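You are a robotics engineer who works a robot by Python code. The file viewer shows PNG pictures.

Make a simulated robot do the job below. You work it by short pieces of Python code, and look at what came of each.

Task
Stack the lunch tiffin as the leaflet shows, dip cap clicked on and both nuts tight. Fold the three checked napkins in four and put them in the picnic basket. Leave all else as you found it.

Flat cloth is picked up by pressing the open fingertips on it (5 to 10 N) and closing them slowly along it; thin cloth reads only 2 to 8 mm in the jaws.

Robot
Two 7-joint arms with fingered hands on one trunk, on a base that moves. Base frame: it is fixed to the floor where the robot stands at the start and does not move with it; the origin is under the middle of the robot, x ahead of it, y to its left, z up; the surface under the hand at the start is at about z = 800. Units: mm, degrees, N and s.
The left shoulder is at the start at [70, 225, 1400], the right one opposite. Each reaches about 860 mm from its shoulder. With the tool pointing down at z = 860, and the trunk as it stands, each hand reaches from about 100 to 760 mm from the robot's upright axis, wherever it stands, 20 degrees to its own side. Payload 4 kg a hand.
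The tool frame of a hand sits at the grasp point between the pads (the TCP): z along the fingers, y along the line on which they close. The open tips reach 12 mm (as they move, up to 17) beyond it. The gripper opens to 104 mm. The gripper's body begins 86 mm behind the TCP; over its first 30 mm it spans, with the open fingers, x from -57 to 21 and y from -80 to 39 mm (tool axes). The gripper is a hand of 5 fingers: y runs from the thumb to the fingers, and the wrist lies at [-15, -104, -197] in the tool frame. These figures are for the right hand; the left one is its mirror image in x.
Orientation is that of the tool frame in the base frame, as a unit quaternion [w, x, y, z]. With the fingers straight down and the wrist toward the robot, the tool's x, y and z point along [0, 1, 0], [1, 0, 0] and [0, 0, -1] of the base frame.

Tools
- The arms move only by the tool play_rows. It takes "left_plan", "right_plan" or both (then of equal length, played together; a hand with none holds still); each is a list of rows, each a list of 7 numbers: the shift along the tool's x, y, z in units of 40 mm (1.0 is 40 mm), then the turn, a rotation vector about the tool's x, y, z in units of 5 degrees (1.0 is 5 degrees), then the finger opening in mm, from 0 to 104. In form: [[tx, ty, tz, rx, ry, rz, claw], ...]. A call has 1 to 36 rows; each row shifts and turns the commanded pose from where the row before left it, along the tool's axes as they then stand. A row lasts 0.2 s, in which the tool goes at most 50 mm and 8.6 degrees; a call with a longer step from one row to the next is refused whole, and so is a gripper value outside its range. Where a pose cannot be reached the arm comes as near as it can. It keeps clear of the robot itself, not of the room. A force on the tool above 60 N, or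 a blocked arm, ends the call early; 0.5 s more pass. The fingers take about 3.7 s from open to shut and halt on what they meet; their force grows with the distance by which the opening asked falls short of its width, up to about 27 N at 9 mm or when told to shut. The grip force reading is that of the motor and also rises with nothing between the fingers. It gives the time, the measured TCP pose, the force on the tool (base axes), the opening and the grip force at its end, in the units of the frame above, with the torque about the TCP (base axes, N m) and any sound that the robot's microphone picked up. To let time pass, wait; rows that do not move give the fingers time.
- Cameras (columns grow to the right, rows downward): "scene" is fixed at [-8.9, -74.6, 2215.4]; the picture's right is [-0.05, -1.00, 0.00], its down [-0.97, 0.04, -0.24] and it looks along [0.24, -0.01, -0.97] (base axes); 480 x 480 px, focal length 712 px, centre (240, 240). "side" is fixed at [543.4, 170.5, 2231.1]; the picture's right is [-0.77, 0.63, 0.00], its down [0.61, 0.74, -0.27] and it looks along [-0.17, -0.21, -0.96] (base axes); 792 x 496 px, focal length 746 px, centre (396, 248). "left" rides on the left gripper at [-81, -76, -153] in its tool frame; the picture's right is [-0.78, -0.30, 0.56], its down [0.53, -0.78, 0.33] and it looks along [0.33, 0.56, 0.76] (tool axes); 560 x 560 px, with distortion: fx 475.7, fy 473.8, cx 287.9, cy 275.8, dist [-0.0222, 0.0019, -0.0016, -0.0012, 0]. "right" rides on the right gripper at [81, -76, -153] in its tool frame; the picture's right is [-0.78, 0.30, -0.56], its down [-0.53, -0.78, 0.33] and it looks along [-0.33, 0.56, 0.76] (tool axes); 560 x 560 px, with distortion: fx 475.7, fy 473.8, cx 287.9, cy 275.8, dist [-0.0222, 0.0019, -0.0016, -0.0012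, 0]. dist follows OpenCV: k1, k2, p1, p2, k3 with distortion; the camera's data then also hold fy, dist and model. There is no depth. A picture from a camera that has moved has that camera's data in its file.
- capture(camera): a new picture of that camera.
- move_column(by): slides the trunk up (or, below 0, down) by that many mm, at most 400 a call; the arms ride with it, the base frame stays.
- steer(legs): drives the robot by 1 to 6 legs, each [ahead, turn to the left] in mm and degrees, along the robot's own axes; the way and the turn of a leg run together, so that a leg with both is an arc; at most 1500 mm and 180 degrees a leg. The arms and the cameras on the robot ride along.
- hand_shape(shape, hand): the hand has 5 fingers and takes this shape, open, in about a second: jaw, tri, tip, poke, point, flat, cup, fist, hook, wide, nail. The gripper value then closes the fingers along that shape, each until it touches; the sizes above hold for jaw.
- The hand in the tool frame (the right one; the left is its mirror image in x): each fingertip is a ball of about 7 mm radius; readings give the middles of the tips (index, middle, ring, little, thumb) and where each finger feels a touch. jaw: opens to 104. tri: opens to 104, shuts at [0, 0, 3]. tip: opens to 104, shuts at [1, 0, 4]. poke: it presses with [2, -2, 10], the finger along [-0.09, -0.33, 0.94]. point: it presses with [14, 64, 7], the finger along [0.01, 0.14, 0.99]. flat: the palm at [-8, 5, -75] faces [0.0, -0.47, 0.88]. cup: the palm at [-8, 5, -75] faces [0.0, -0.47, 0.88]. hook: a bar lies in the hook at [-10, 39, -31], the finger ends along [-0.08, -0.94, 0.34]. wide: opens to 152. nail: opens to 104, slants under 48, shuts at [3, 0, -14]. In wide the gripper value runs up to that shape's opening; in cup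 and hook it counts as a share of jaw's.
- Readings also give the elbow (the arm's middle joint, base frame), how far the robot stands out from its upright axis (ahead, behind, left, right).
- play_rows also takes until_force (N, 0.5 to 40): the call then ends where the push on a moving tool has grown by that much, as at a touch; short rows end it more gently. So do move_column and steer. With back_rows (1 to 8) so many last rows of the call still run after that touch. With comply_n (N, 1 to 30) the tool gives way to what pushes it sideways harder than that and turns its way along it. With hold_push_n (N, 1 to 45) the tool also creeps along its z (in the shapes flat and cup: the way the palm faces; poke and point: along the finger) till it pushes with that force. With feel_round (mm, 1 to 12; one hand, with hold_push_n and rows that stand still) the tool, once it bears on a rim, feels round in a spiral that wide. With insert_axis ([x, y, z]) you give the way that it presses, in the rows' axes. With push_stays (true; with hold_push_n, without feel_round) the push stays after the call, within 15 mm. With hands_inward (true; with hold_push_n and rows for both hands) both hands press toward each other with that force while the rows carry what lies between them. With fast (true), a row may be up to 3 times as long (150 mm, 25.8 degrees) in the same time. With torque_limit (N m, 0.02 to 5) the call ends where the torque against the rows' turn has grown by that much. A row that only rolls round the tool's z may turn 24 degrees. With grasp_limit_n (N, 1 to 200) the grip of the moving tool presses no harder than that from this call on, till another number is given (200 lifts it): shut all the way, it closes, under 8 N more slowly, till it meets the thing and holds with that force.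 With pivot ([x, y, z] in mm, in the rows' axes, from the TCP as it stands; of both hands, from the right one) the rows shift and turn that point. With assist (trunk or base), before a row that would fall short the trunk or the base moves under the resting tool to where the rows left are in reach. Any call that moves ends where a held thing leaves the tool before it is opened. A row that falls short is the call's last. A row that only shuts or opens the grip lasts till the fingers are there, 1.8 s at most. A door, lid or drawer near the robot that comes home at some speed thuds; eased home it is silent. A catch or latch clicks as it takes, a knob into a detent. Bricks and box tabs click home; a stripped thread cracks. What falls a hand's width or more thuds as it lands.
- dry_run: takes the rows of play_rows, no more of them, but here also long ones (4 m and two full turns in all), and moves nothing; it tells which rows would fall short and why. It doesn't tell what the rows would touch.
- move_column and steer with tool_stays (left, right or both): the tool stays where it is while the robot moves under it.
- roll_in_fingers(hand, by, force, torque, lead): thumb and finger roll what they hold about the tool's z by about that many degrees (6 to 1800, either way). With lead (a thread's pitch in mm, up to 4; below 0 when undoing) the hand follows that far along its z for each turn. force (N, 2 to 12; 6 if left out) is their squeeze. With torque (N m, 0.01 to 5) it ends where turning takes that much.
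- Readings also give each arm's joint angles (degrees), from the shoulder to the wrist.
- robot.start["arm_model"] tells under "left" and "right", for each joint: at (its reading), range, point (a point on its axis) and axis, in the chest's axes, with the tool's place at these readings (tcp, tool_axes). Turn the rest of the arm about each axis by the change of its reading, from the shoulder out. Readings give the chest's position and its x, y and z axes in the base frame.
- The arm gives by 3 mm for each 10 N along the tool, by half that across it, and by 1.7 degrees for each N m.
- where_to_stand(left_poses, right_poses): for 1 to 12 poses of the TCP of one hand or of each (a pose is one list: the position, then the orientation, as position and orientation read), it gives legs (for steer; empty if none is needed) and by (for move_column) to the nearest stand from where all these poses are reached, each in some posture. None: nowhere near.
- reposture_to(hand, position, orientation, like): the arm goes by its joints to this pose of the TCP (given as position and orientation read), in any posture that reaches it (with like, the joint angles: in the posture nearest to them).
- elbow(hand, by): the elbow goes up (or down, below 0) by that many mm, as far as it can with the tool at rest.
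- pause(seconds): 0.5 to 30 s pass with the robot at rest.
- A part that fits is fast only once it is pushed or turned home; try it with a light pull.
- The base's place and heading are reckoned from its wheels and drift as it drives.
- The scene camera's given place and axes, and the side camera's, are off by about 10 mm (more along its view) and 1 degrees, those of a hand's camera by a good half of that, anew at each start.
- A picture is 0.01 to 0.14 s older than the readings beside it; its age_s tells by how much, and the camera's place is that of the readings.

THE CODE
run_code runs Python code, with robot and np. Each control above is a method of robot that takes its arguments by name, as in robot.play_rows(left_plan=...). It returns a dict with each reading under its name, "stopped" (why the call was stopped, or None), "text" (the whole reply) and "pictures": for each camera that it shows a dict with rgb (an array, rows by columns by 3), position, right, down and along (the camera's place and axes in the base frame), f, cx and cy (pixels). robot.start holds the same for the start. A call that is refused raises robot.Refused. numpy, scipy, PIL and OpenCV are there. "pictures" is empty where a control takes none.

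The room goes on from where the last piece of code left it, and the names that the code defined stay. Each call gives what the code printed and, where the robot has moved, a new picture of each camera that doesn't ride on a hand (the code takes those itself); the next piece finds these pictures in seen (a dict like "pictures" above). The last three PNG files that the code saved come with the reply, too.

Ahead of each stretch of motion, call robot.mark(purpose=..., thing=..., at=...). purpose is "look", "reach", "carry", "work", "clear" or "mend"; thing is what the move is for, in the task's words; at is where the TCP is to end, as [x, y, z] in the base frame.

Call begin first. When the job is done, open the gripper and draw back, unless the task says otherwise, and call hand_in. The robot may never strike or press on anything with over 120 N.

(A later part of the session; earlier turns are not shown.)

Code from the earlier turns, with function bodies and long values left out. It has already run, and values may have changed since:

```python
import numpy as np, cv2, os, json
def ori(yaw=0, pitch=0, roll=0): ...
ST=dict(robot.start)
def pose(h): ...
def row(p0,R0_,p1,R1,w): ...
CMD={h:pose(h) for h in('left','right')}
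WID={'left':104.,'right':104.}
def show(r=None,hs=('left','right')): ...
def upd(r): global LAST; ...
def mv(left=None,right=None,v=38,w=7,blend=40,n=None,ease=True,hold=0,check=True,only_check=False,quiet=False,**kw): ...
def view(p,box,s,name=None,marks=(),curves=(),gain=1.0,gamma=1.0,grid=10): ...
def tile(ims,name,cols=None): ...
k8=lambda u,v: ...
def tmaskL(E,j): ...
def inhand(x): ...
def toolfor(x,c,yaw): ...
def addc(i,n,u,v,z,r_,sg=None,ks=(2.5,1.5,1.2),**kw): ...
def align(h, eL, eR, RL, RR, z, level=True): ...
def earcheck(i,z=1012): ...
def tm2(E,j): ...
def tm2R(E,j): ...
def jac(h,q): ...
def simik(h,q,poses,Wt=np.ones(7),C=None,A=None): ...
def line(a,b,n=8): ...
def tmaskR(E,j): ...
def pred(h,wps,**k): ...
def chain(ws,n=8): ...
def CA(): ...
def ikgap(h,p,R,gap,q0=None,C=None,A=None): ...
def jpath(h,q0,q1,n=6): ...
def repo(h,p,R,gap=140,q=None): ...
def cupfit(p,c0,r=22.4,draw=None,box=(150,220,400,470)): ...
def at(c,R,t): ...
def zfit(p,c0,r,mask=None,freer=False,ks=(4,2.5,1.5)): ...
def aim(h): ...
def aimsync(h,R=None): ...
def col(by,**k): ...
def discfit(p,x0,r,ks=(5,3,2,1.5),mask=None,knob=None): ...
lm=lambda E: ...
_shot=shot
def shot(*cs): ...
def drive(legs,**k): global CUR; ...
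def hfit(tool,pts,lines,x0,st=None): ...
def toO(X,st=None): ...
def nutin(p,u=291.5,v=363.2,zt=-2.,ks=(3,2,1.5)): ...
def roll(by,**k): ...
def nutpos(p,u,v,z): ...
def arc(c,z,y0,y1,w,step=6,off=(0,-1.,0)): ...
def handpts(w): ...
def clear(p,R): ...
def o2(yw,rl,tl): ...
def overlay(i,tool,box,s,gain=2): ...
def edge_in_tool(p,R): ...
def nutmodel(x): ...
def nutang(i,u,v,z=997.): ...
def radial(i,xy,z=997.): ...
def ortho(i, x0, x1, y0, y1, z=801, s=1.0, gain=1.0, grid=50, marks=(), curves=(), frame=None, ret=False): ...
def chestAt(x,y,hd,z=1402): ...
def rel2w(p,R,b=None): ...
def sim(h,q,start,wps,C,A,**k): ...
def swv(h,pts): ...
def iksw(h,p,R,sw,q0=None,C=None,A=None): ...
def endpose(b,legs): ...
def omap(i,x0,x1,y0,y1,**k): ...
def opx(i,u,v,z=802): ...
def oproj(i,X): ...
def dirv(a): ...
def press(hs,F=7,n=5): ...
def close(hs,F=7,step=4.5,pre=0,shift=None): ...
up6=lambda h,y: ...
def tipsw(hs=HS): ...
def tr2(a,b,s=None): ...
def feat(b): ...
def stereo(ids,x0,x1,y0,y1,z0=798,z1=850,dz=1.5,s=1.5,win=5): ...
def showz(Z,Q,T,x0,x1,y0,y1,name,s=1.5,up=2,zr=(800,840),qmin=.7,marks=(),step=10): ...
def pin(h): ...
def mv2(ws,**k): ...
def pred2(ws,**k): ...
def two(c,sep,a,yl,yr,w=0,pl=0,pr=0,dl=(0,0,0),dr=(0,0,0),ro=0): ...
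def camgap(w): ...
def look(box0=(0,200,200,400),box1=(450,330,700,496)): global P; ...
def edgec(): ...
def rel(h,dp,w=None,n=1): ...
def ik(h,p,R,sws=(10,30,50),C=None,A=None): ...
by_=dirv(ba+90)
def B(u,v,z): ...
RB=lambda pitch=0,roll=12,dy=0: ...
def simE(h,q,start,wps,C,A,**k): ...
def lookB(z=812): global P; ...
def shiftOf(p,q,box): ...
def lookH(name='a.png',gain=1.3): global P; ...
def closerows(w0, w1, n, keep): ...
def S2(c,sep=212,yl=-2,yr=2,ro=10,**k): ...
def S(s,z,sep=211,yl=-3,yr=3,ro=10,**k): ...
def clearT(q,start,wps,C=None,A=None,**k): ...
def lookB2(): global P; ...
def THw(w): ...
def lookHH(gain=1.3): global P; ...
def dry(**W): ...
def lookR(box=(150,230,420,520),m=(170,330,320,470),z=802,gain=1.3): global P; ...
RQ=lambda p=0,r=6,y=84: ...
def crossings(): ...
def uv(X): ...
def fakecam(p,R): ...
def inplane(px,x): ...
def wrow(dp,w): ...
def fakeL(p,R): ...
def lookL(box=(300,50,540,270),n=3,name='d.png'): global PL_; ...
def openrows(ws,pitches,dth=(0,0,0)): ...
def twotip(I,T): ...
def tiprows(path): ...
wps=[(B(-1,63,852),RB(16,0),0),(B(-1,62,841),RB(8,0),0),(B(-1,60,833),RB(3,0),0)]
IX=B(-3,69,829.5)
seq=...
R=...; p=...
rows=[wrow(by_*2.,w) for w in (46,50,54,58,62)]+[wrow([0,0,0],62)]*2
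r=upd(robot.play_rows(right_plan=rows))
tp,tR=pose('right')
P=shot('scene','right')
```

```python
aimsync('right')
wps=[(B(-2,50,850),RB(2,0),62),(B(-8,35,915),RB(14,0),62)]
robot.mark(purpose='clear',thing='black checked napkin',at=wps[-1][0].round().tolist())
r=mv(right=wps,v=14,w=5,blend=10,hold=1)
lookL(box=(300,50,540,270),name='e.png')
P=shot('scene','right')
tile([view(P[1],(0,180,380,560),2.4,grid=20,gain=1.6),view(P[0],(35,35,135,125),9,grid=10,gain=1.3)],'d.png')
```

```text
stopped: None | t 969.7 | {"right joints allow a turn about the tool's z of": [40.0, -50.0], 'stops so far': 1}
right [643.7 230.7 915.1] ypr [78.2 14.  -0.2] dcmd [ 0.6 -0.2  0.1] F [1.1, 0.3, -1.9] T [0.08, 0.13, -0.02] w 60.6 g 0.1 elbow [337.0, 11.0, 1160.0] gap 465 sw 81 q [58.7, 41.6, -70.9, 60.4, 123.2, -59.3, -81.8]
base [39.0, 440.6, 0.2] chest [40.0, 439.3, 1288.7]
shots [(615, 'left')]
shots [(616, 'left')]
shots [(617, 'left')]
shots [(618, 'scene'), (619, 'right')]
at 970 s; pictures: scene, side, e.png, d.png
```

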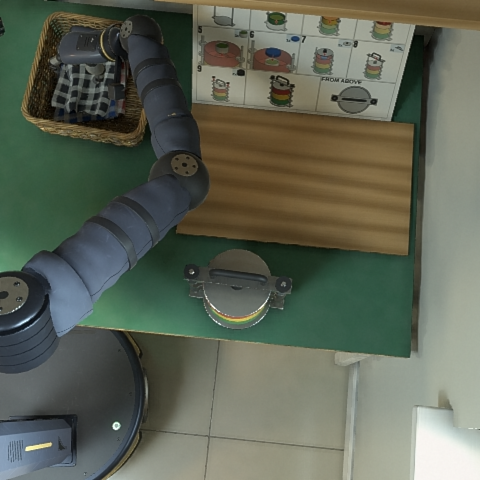

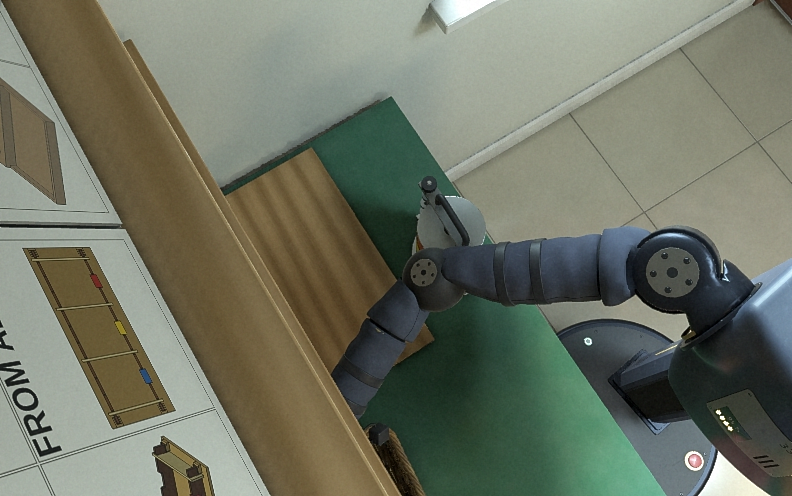

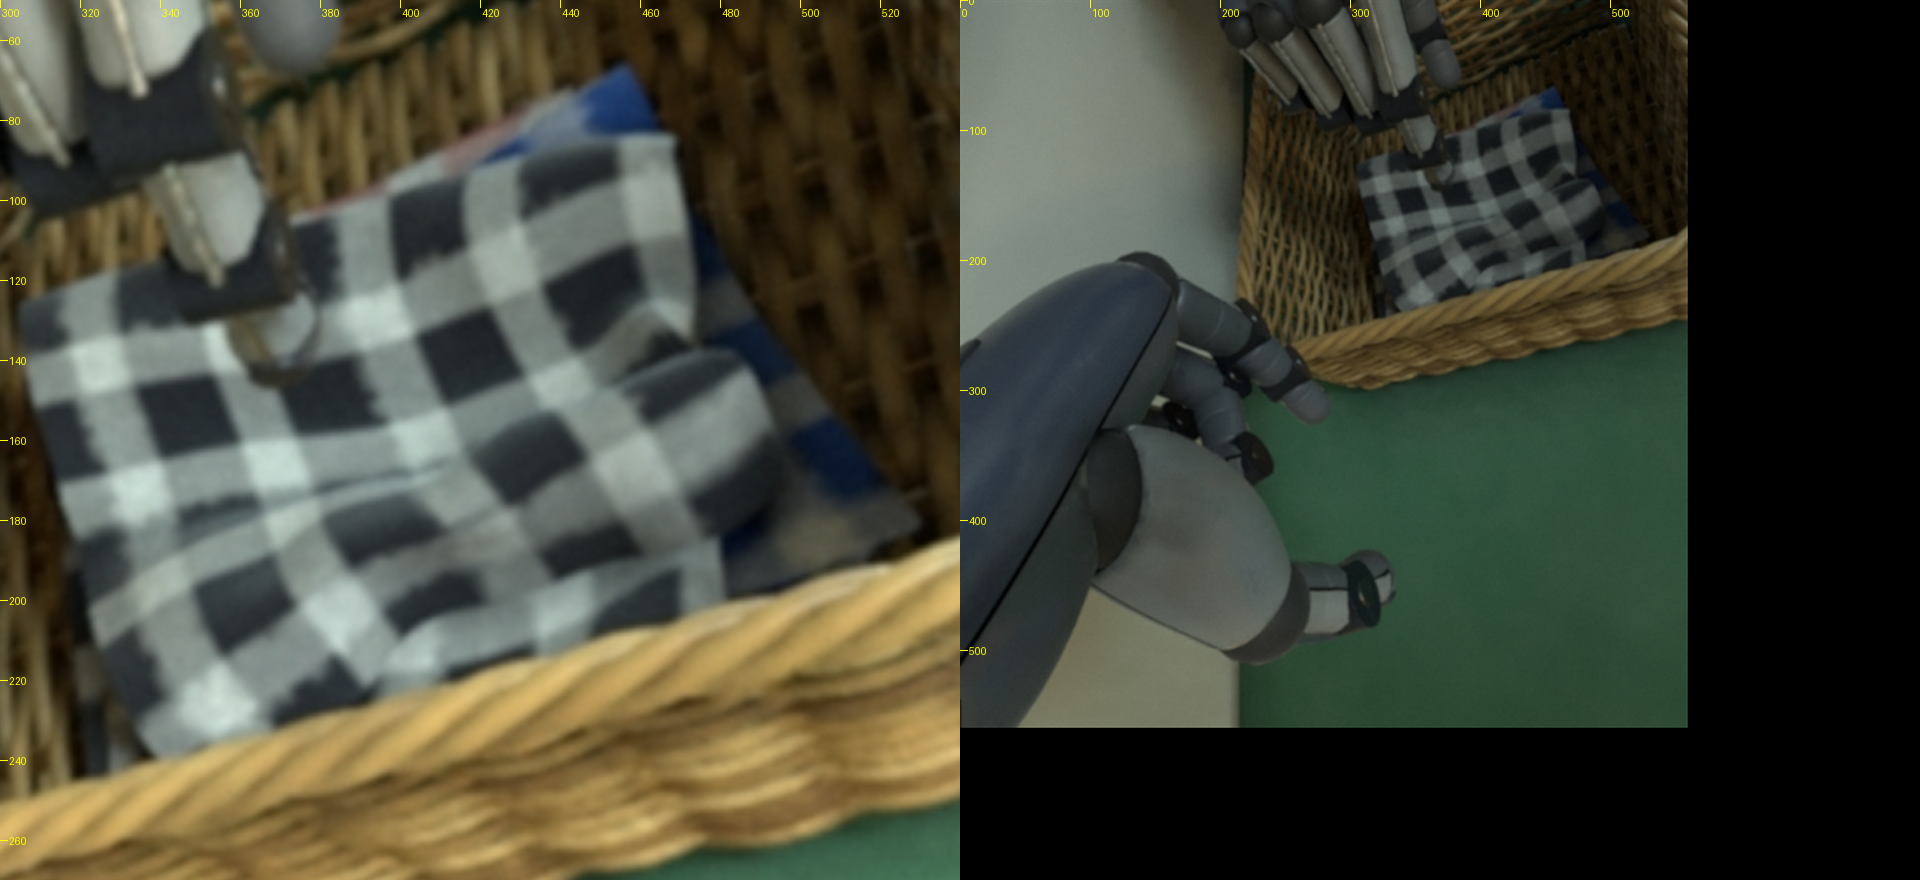

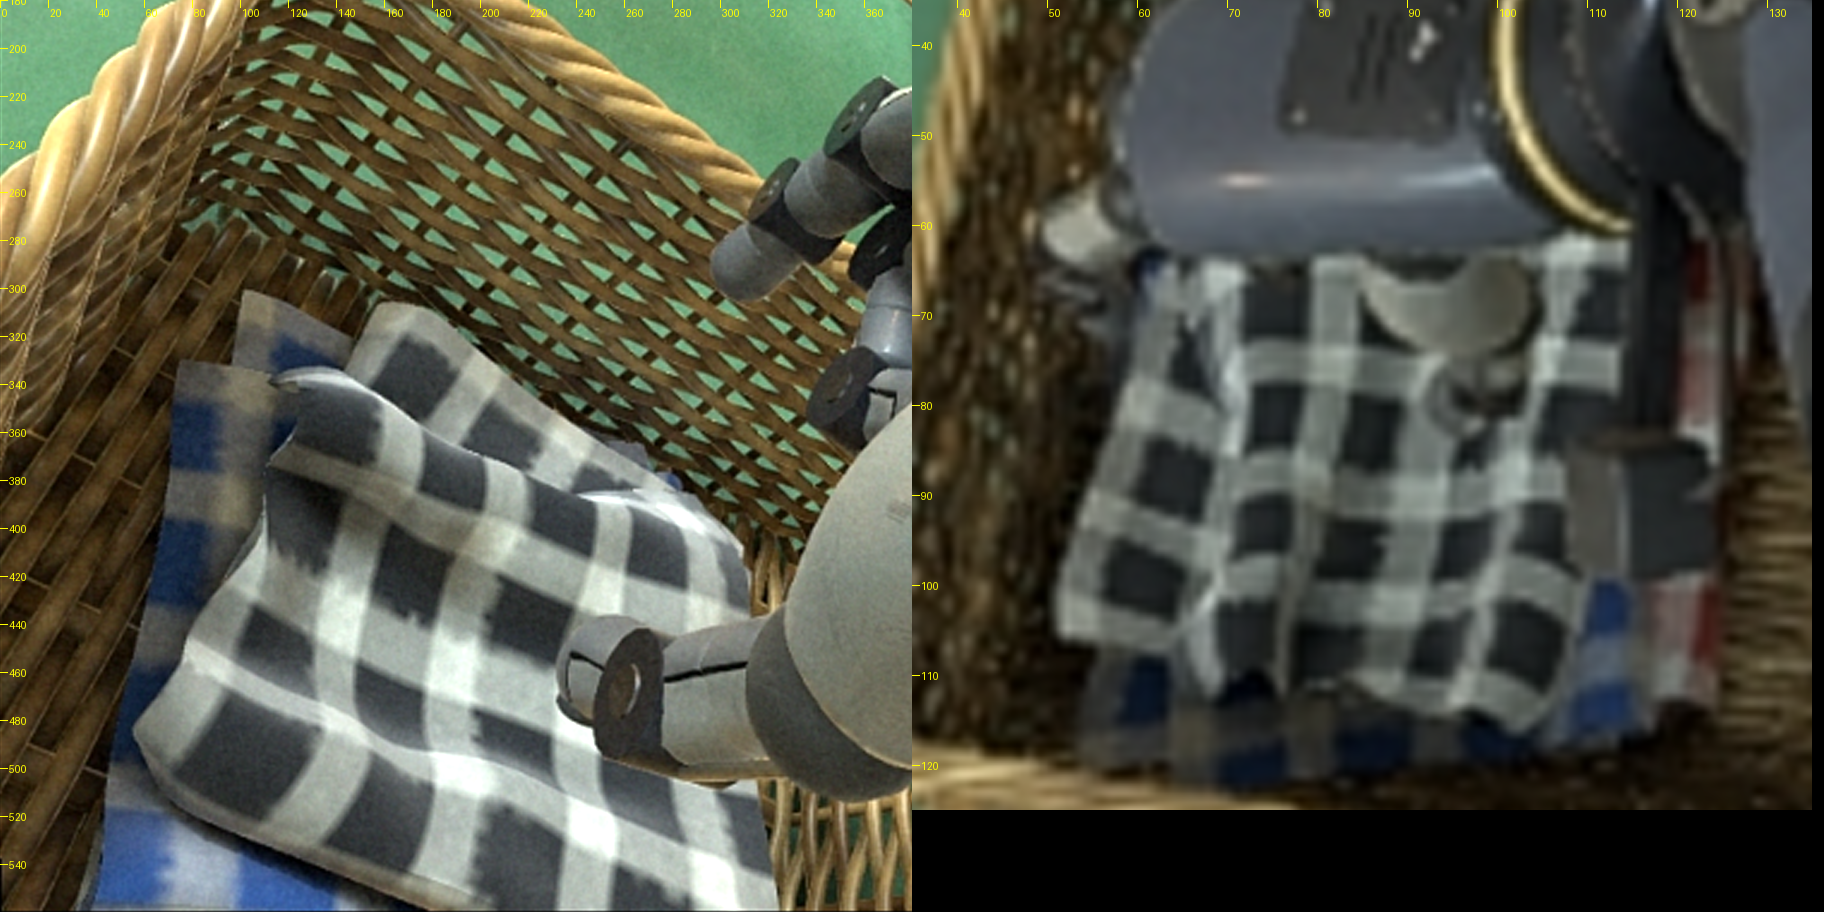

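```python
aimsync('right');aimsync('left')
E_=np.array([480,290,990.]);RE=ori(-14,-1,0)
wr=[(B(-15,35,965),RB(8,0,-10),70),(np.array([565,260,998.]),ori(30,2,0),80),(E_,RE,90)]
wl=[(np.array([610,540,985.]),ori(-62,0,0),70),(np.array([480,680,980.]),ori(-35,0,0),90)]
q=np.array(ST['right_joint angles']);C,A=CA();clearT(q,CMD['right'],wr,v=30,w=8,blend=30)
mv(left=wl,right=wr,v=30,w=8,blend=30,only_check=True)
robot.mark(purpose='clear',thing='black checked napkin',at=E_.round().tolist())
r=mv(left=wl,right=wr,v=30,w=8,blend=30,hold=1)
P=shot('scene','right')
ims=[_shot('right') for _ in range(3)]
pa=dict(P[1]);pa['rgb']=np.mean([i['rgb'].astype(float) for i in ims+[P[1]]],0).round().astype(np.uint8)
tile([view(pa,(170,120,370,330),4.6,grid=20,gain=1.6),view(P[0],(40,40,135,130),10,grid=10,gain=1.3)],'d.png')
```

```text
tiffin clearance 126
14 rows every row is in reach
left fingertips at the last pose, as now bent (base frame): [[504.0, 663.0, 975.0], [482.0, 690.0, 1026.0], [488.0, 705.0, 1035.0], [494.0, 714.0, 1041.0], [454.0, 698.0, 976.0]]
right fingertips at the last pose, as now bent (base frame): [[517.0, 280.0, 986.0], [475.0, 282.0, 1037.0], [468.0, 267.0, 1046.0], [465.0, 256.0, 1053.0], [442.0, 299.0, 988.0]]
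stopped: None | t 972.9 | {"left joints allow a turn about the tool's z of": [200.0, -130.0], "right joints allow a turn about the tool's z of": [70.0, -260.0], 'stops so far': 1}
left [479.6 680.5 979.2] ypr [-35.    0.1  -0.1] dcmd [-0.4  0.5 -0.8] F [-1.5, 0.9, 1.3] T [-0.03, -0.33, -0.14] w 91.0 g 0.1 elbow [195.0, 978.0, 1226.0] gap 1404 sw 90 q [50.0, 74.4, -68.6, 126.1, 58.3, -46.9, 21.9]
right [480.5 290.  990.4] ypr [-13.9  -0.6   0.1] dcmd [0.5 0.  0.4] F [-0.9, 0.9, -1.5] T [-0.09, -0.15, -0.01] w 88.0 g 0.1 elbow [336.0, -8.0, 1194.0] gap 446 sw 82 q [66.8, 45.9, -87.1, 131.9, 32.9, -96.1, 97.4]
base [39.0, 440.6, 0.2] chest [39.9, 439.8, 1288.6]
shots [(620, 'scene'), (621, 'right')]
shots [(622, 'right')]
shots [(623, 'right')]
shots [(624, 'right')]
at 973 s; pictures: scene, side, d.png
```

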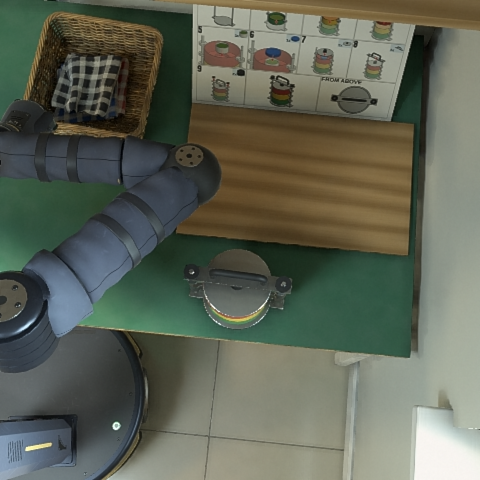

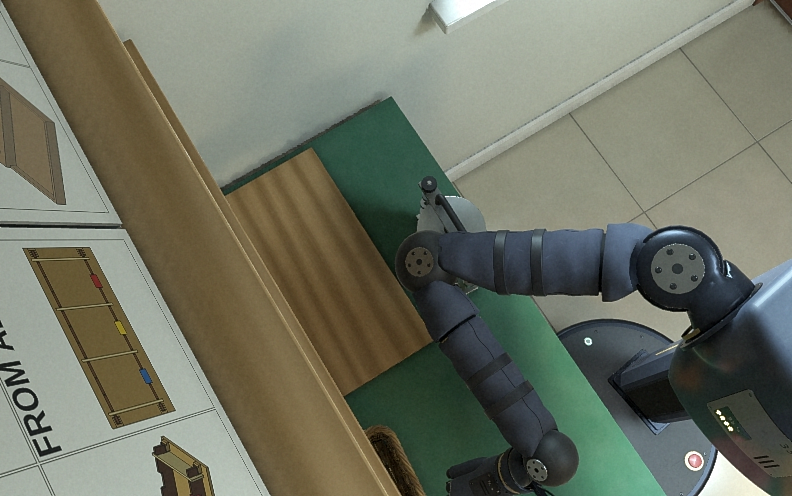

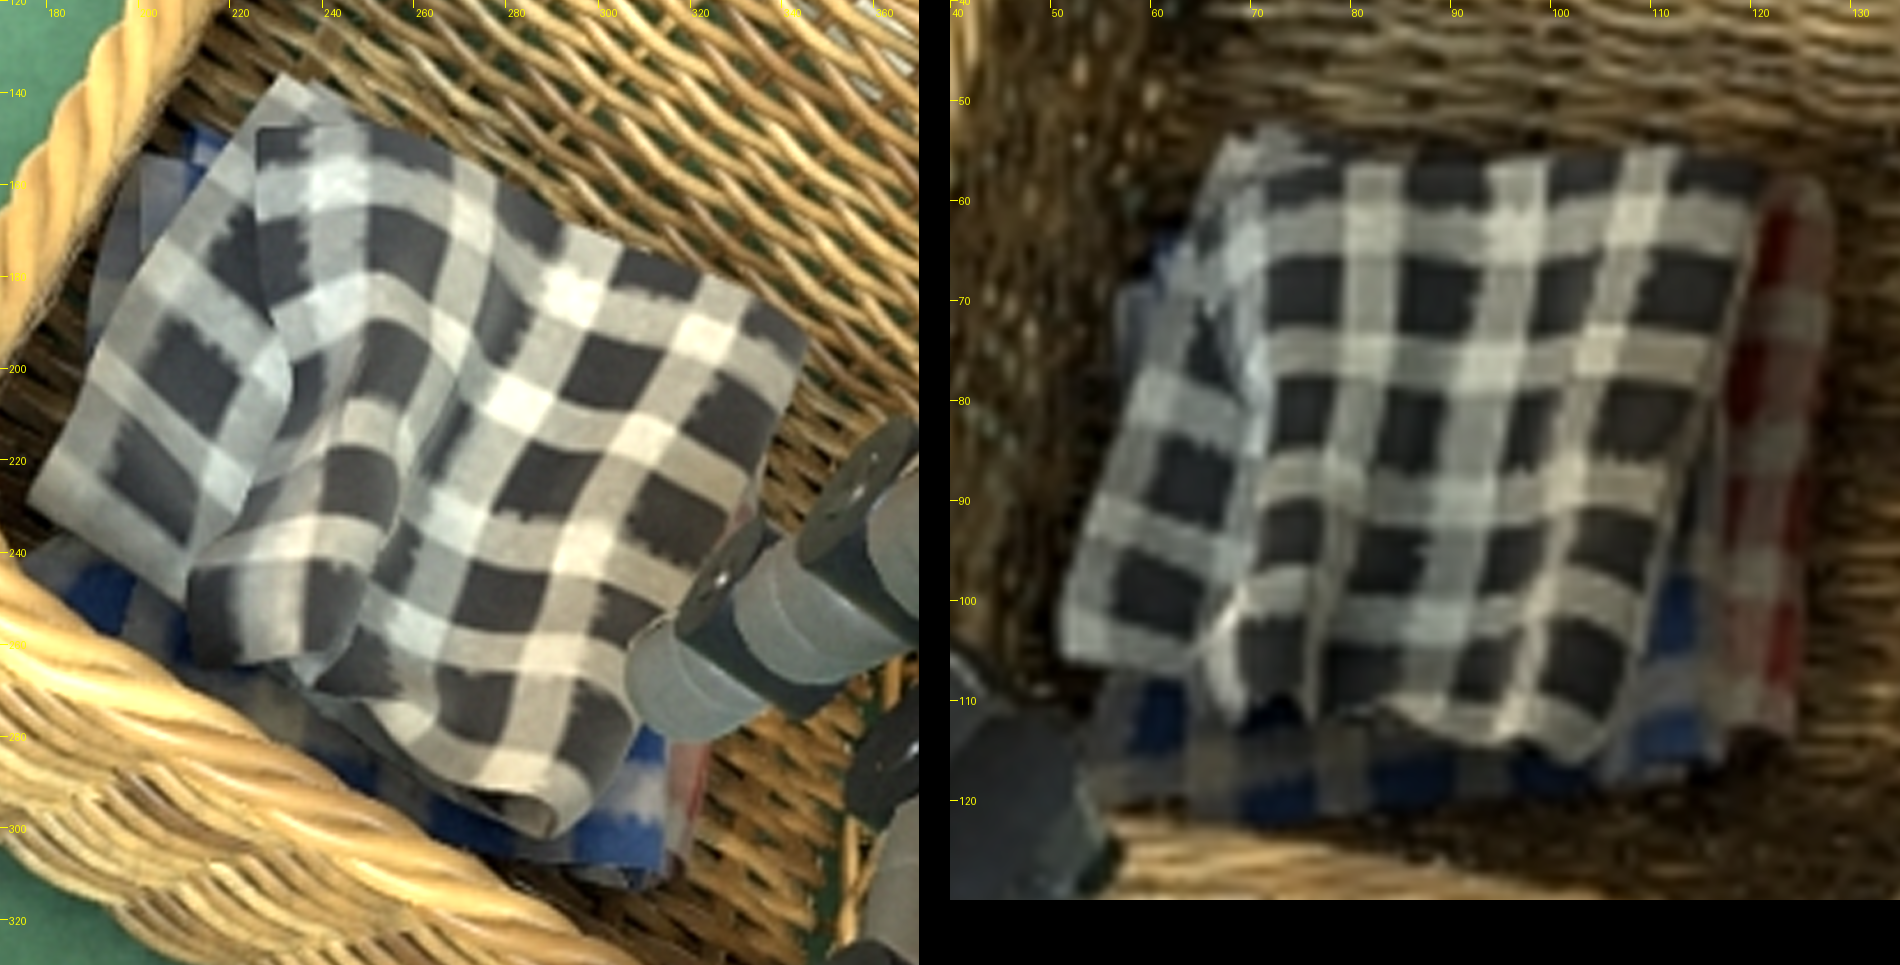

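```python
from PIL import Image
for cam in ["scene","side"]:
    r = robot.capture(camera=cam)
    p = r["pictures"][cam]
    im = Image.fromarray(np.asarray(p["rgb"]).astype(np.uint8))
    im = im.resize((im.width*2, im.height*2), Image.LANCZOS)
    im.save(f"final_{cam}.png")
print(r["text"][:1500])
```

```text
taken
at 973 s; pictures: final_scene.png, final_side.png
```

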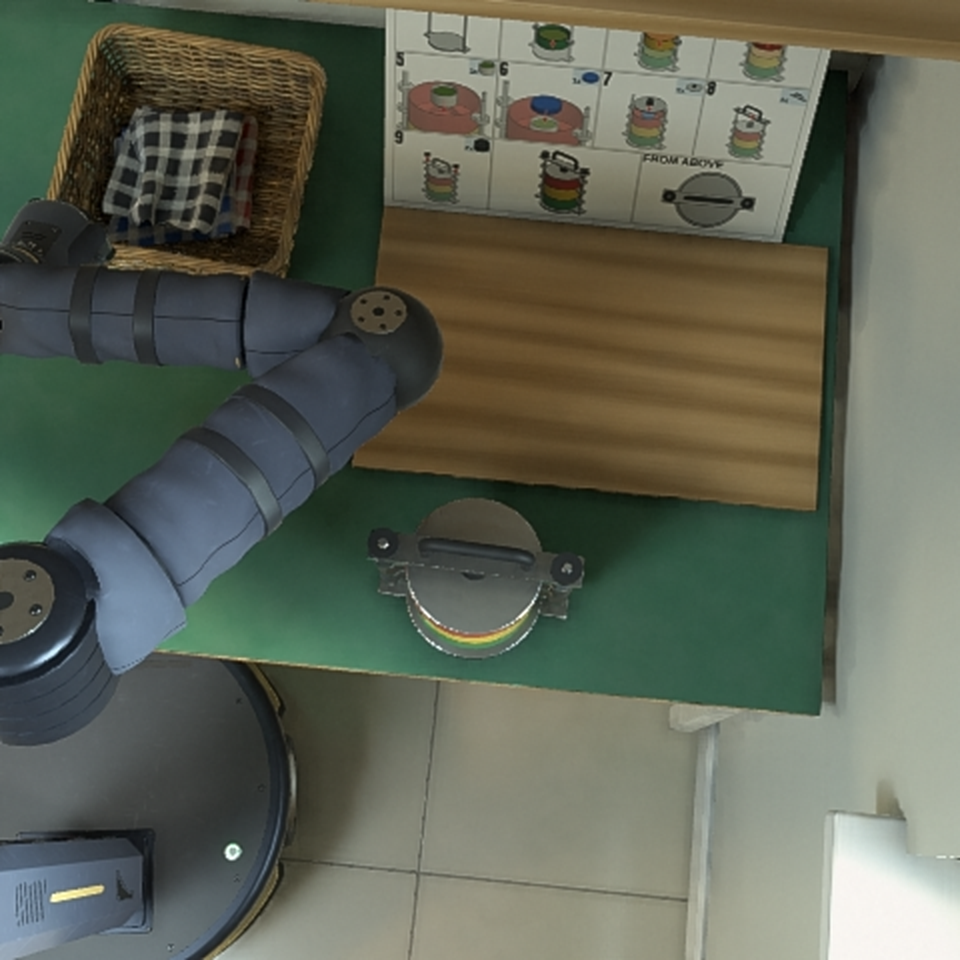

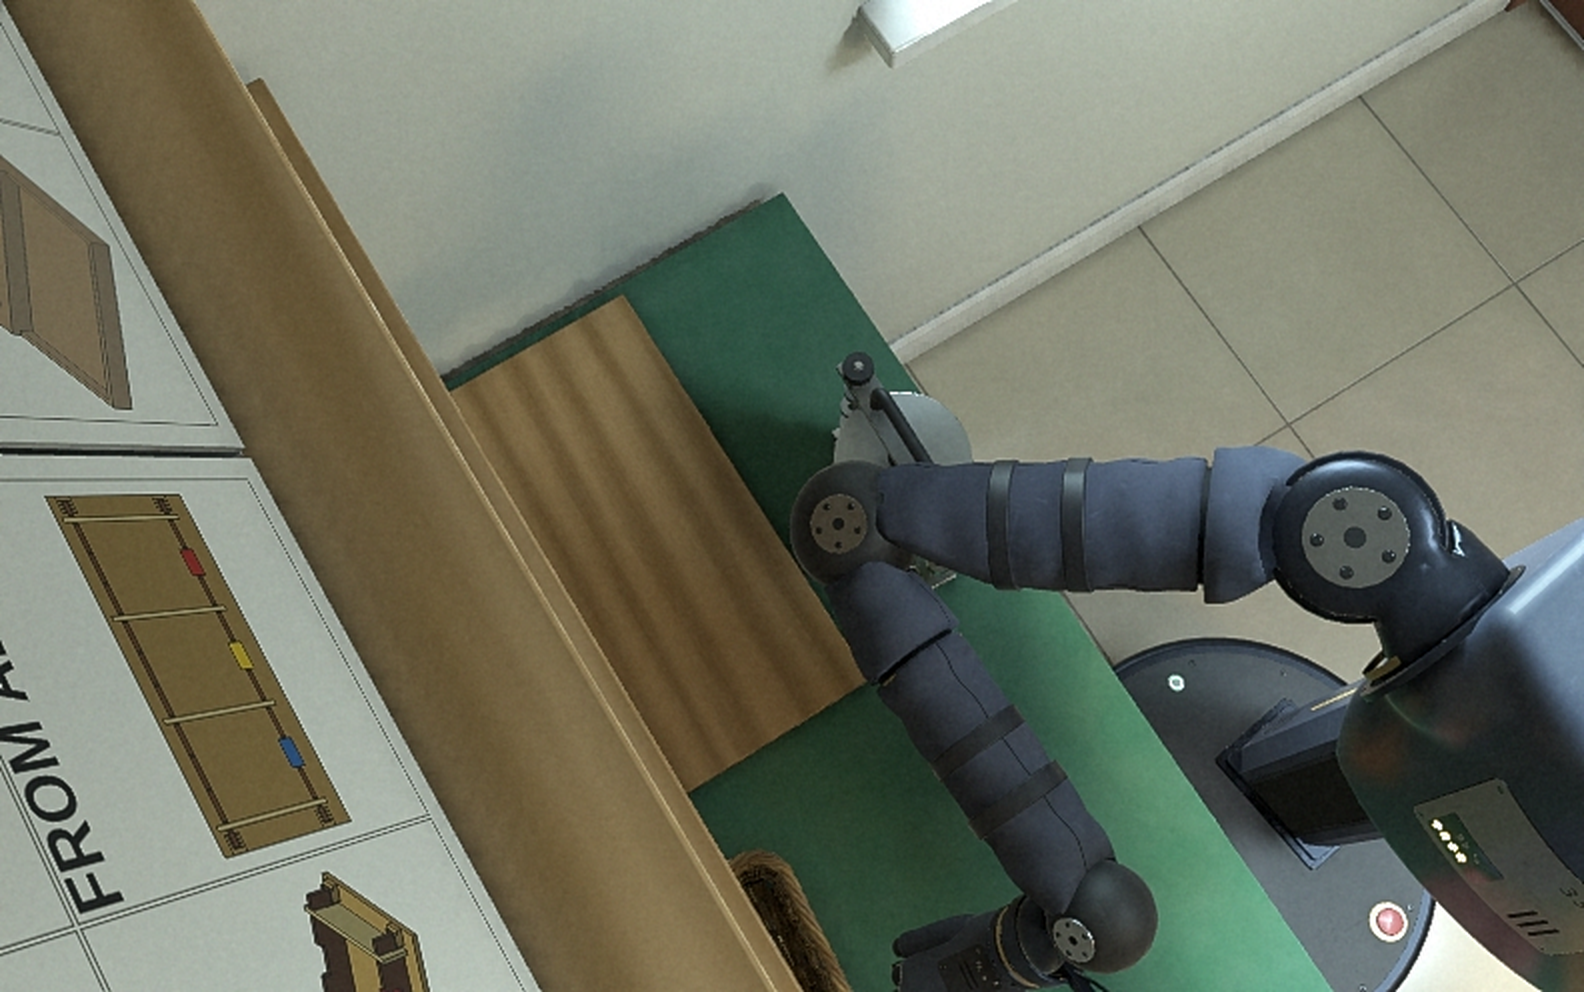

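Request:
hand_in()

```text
Handed in.
```

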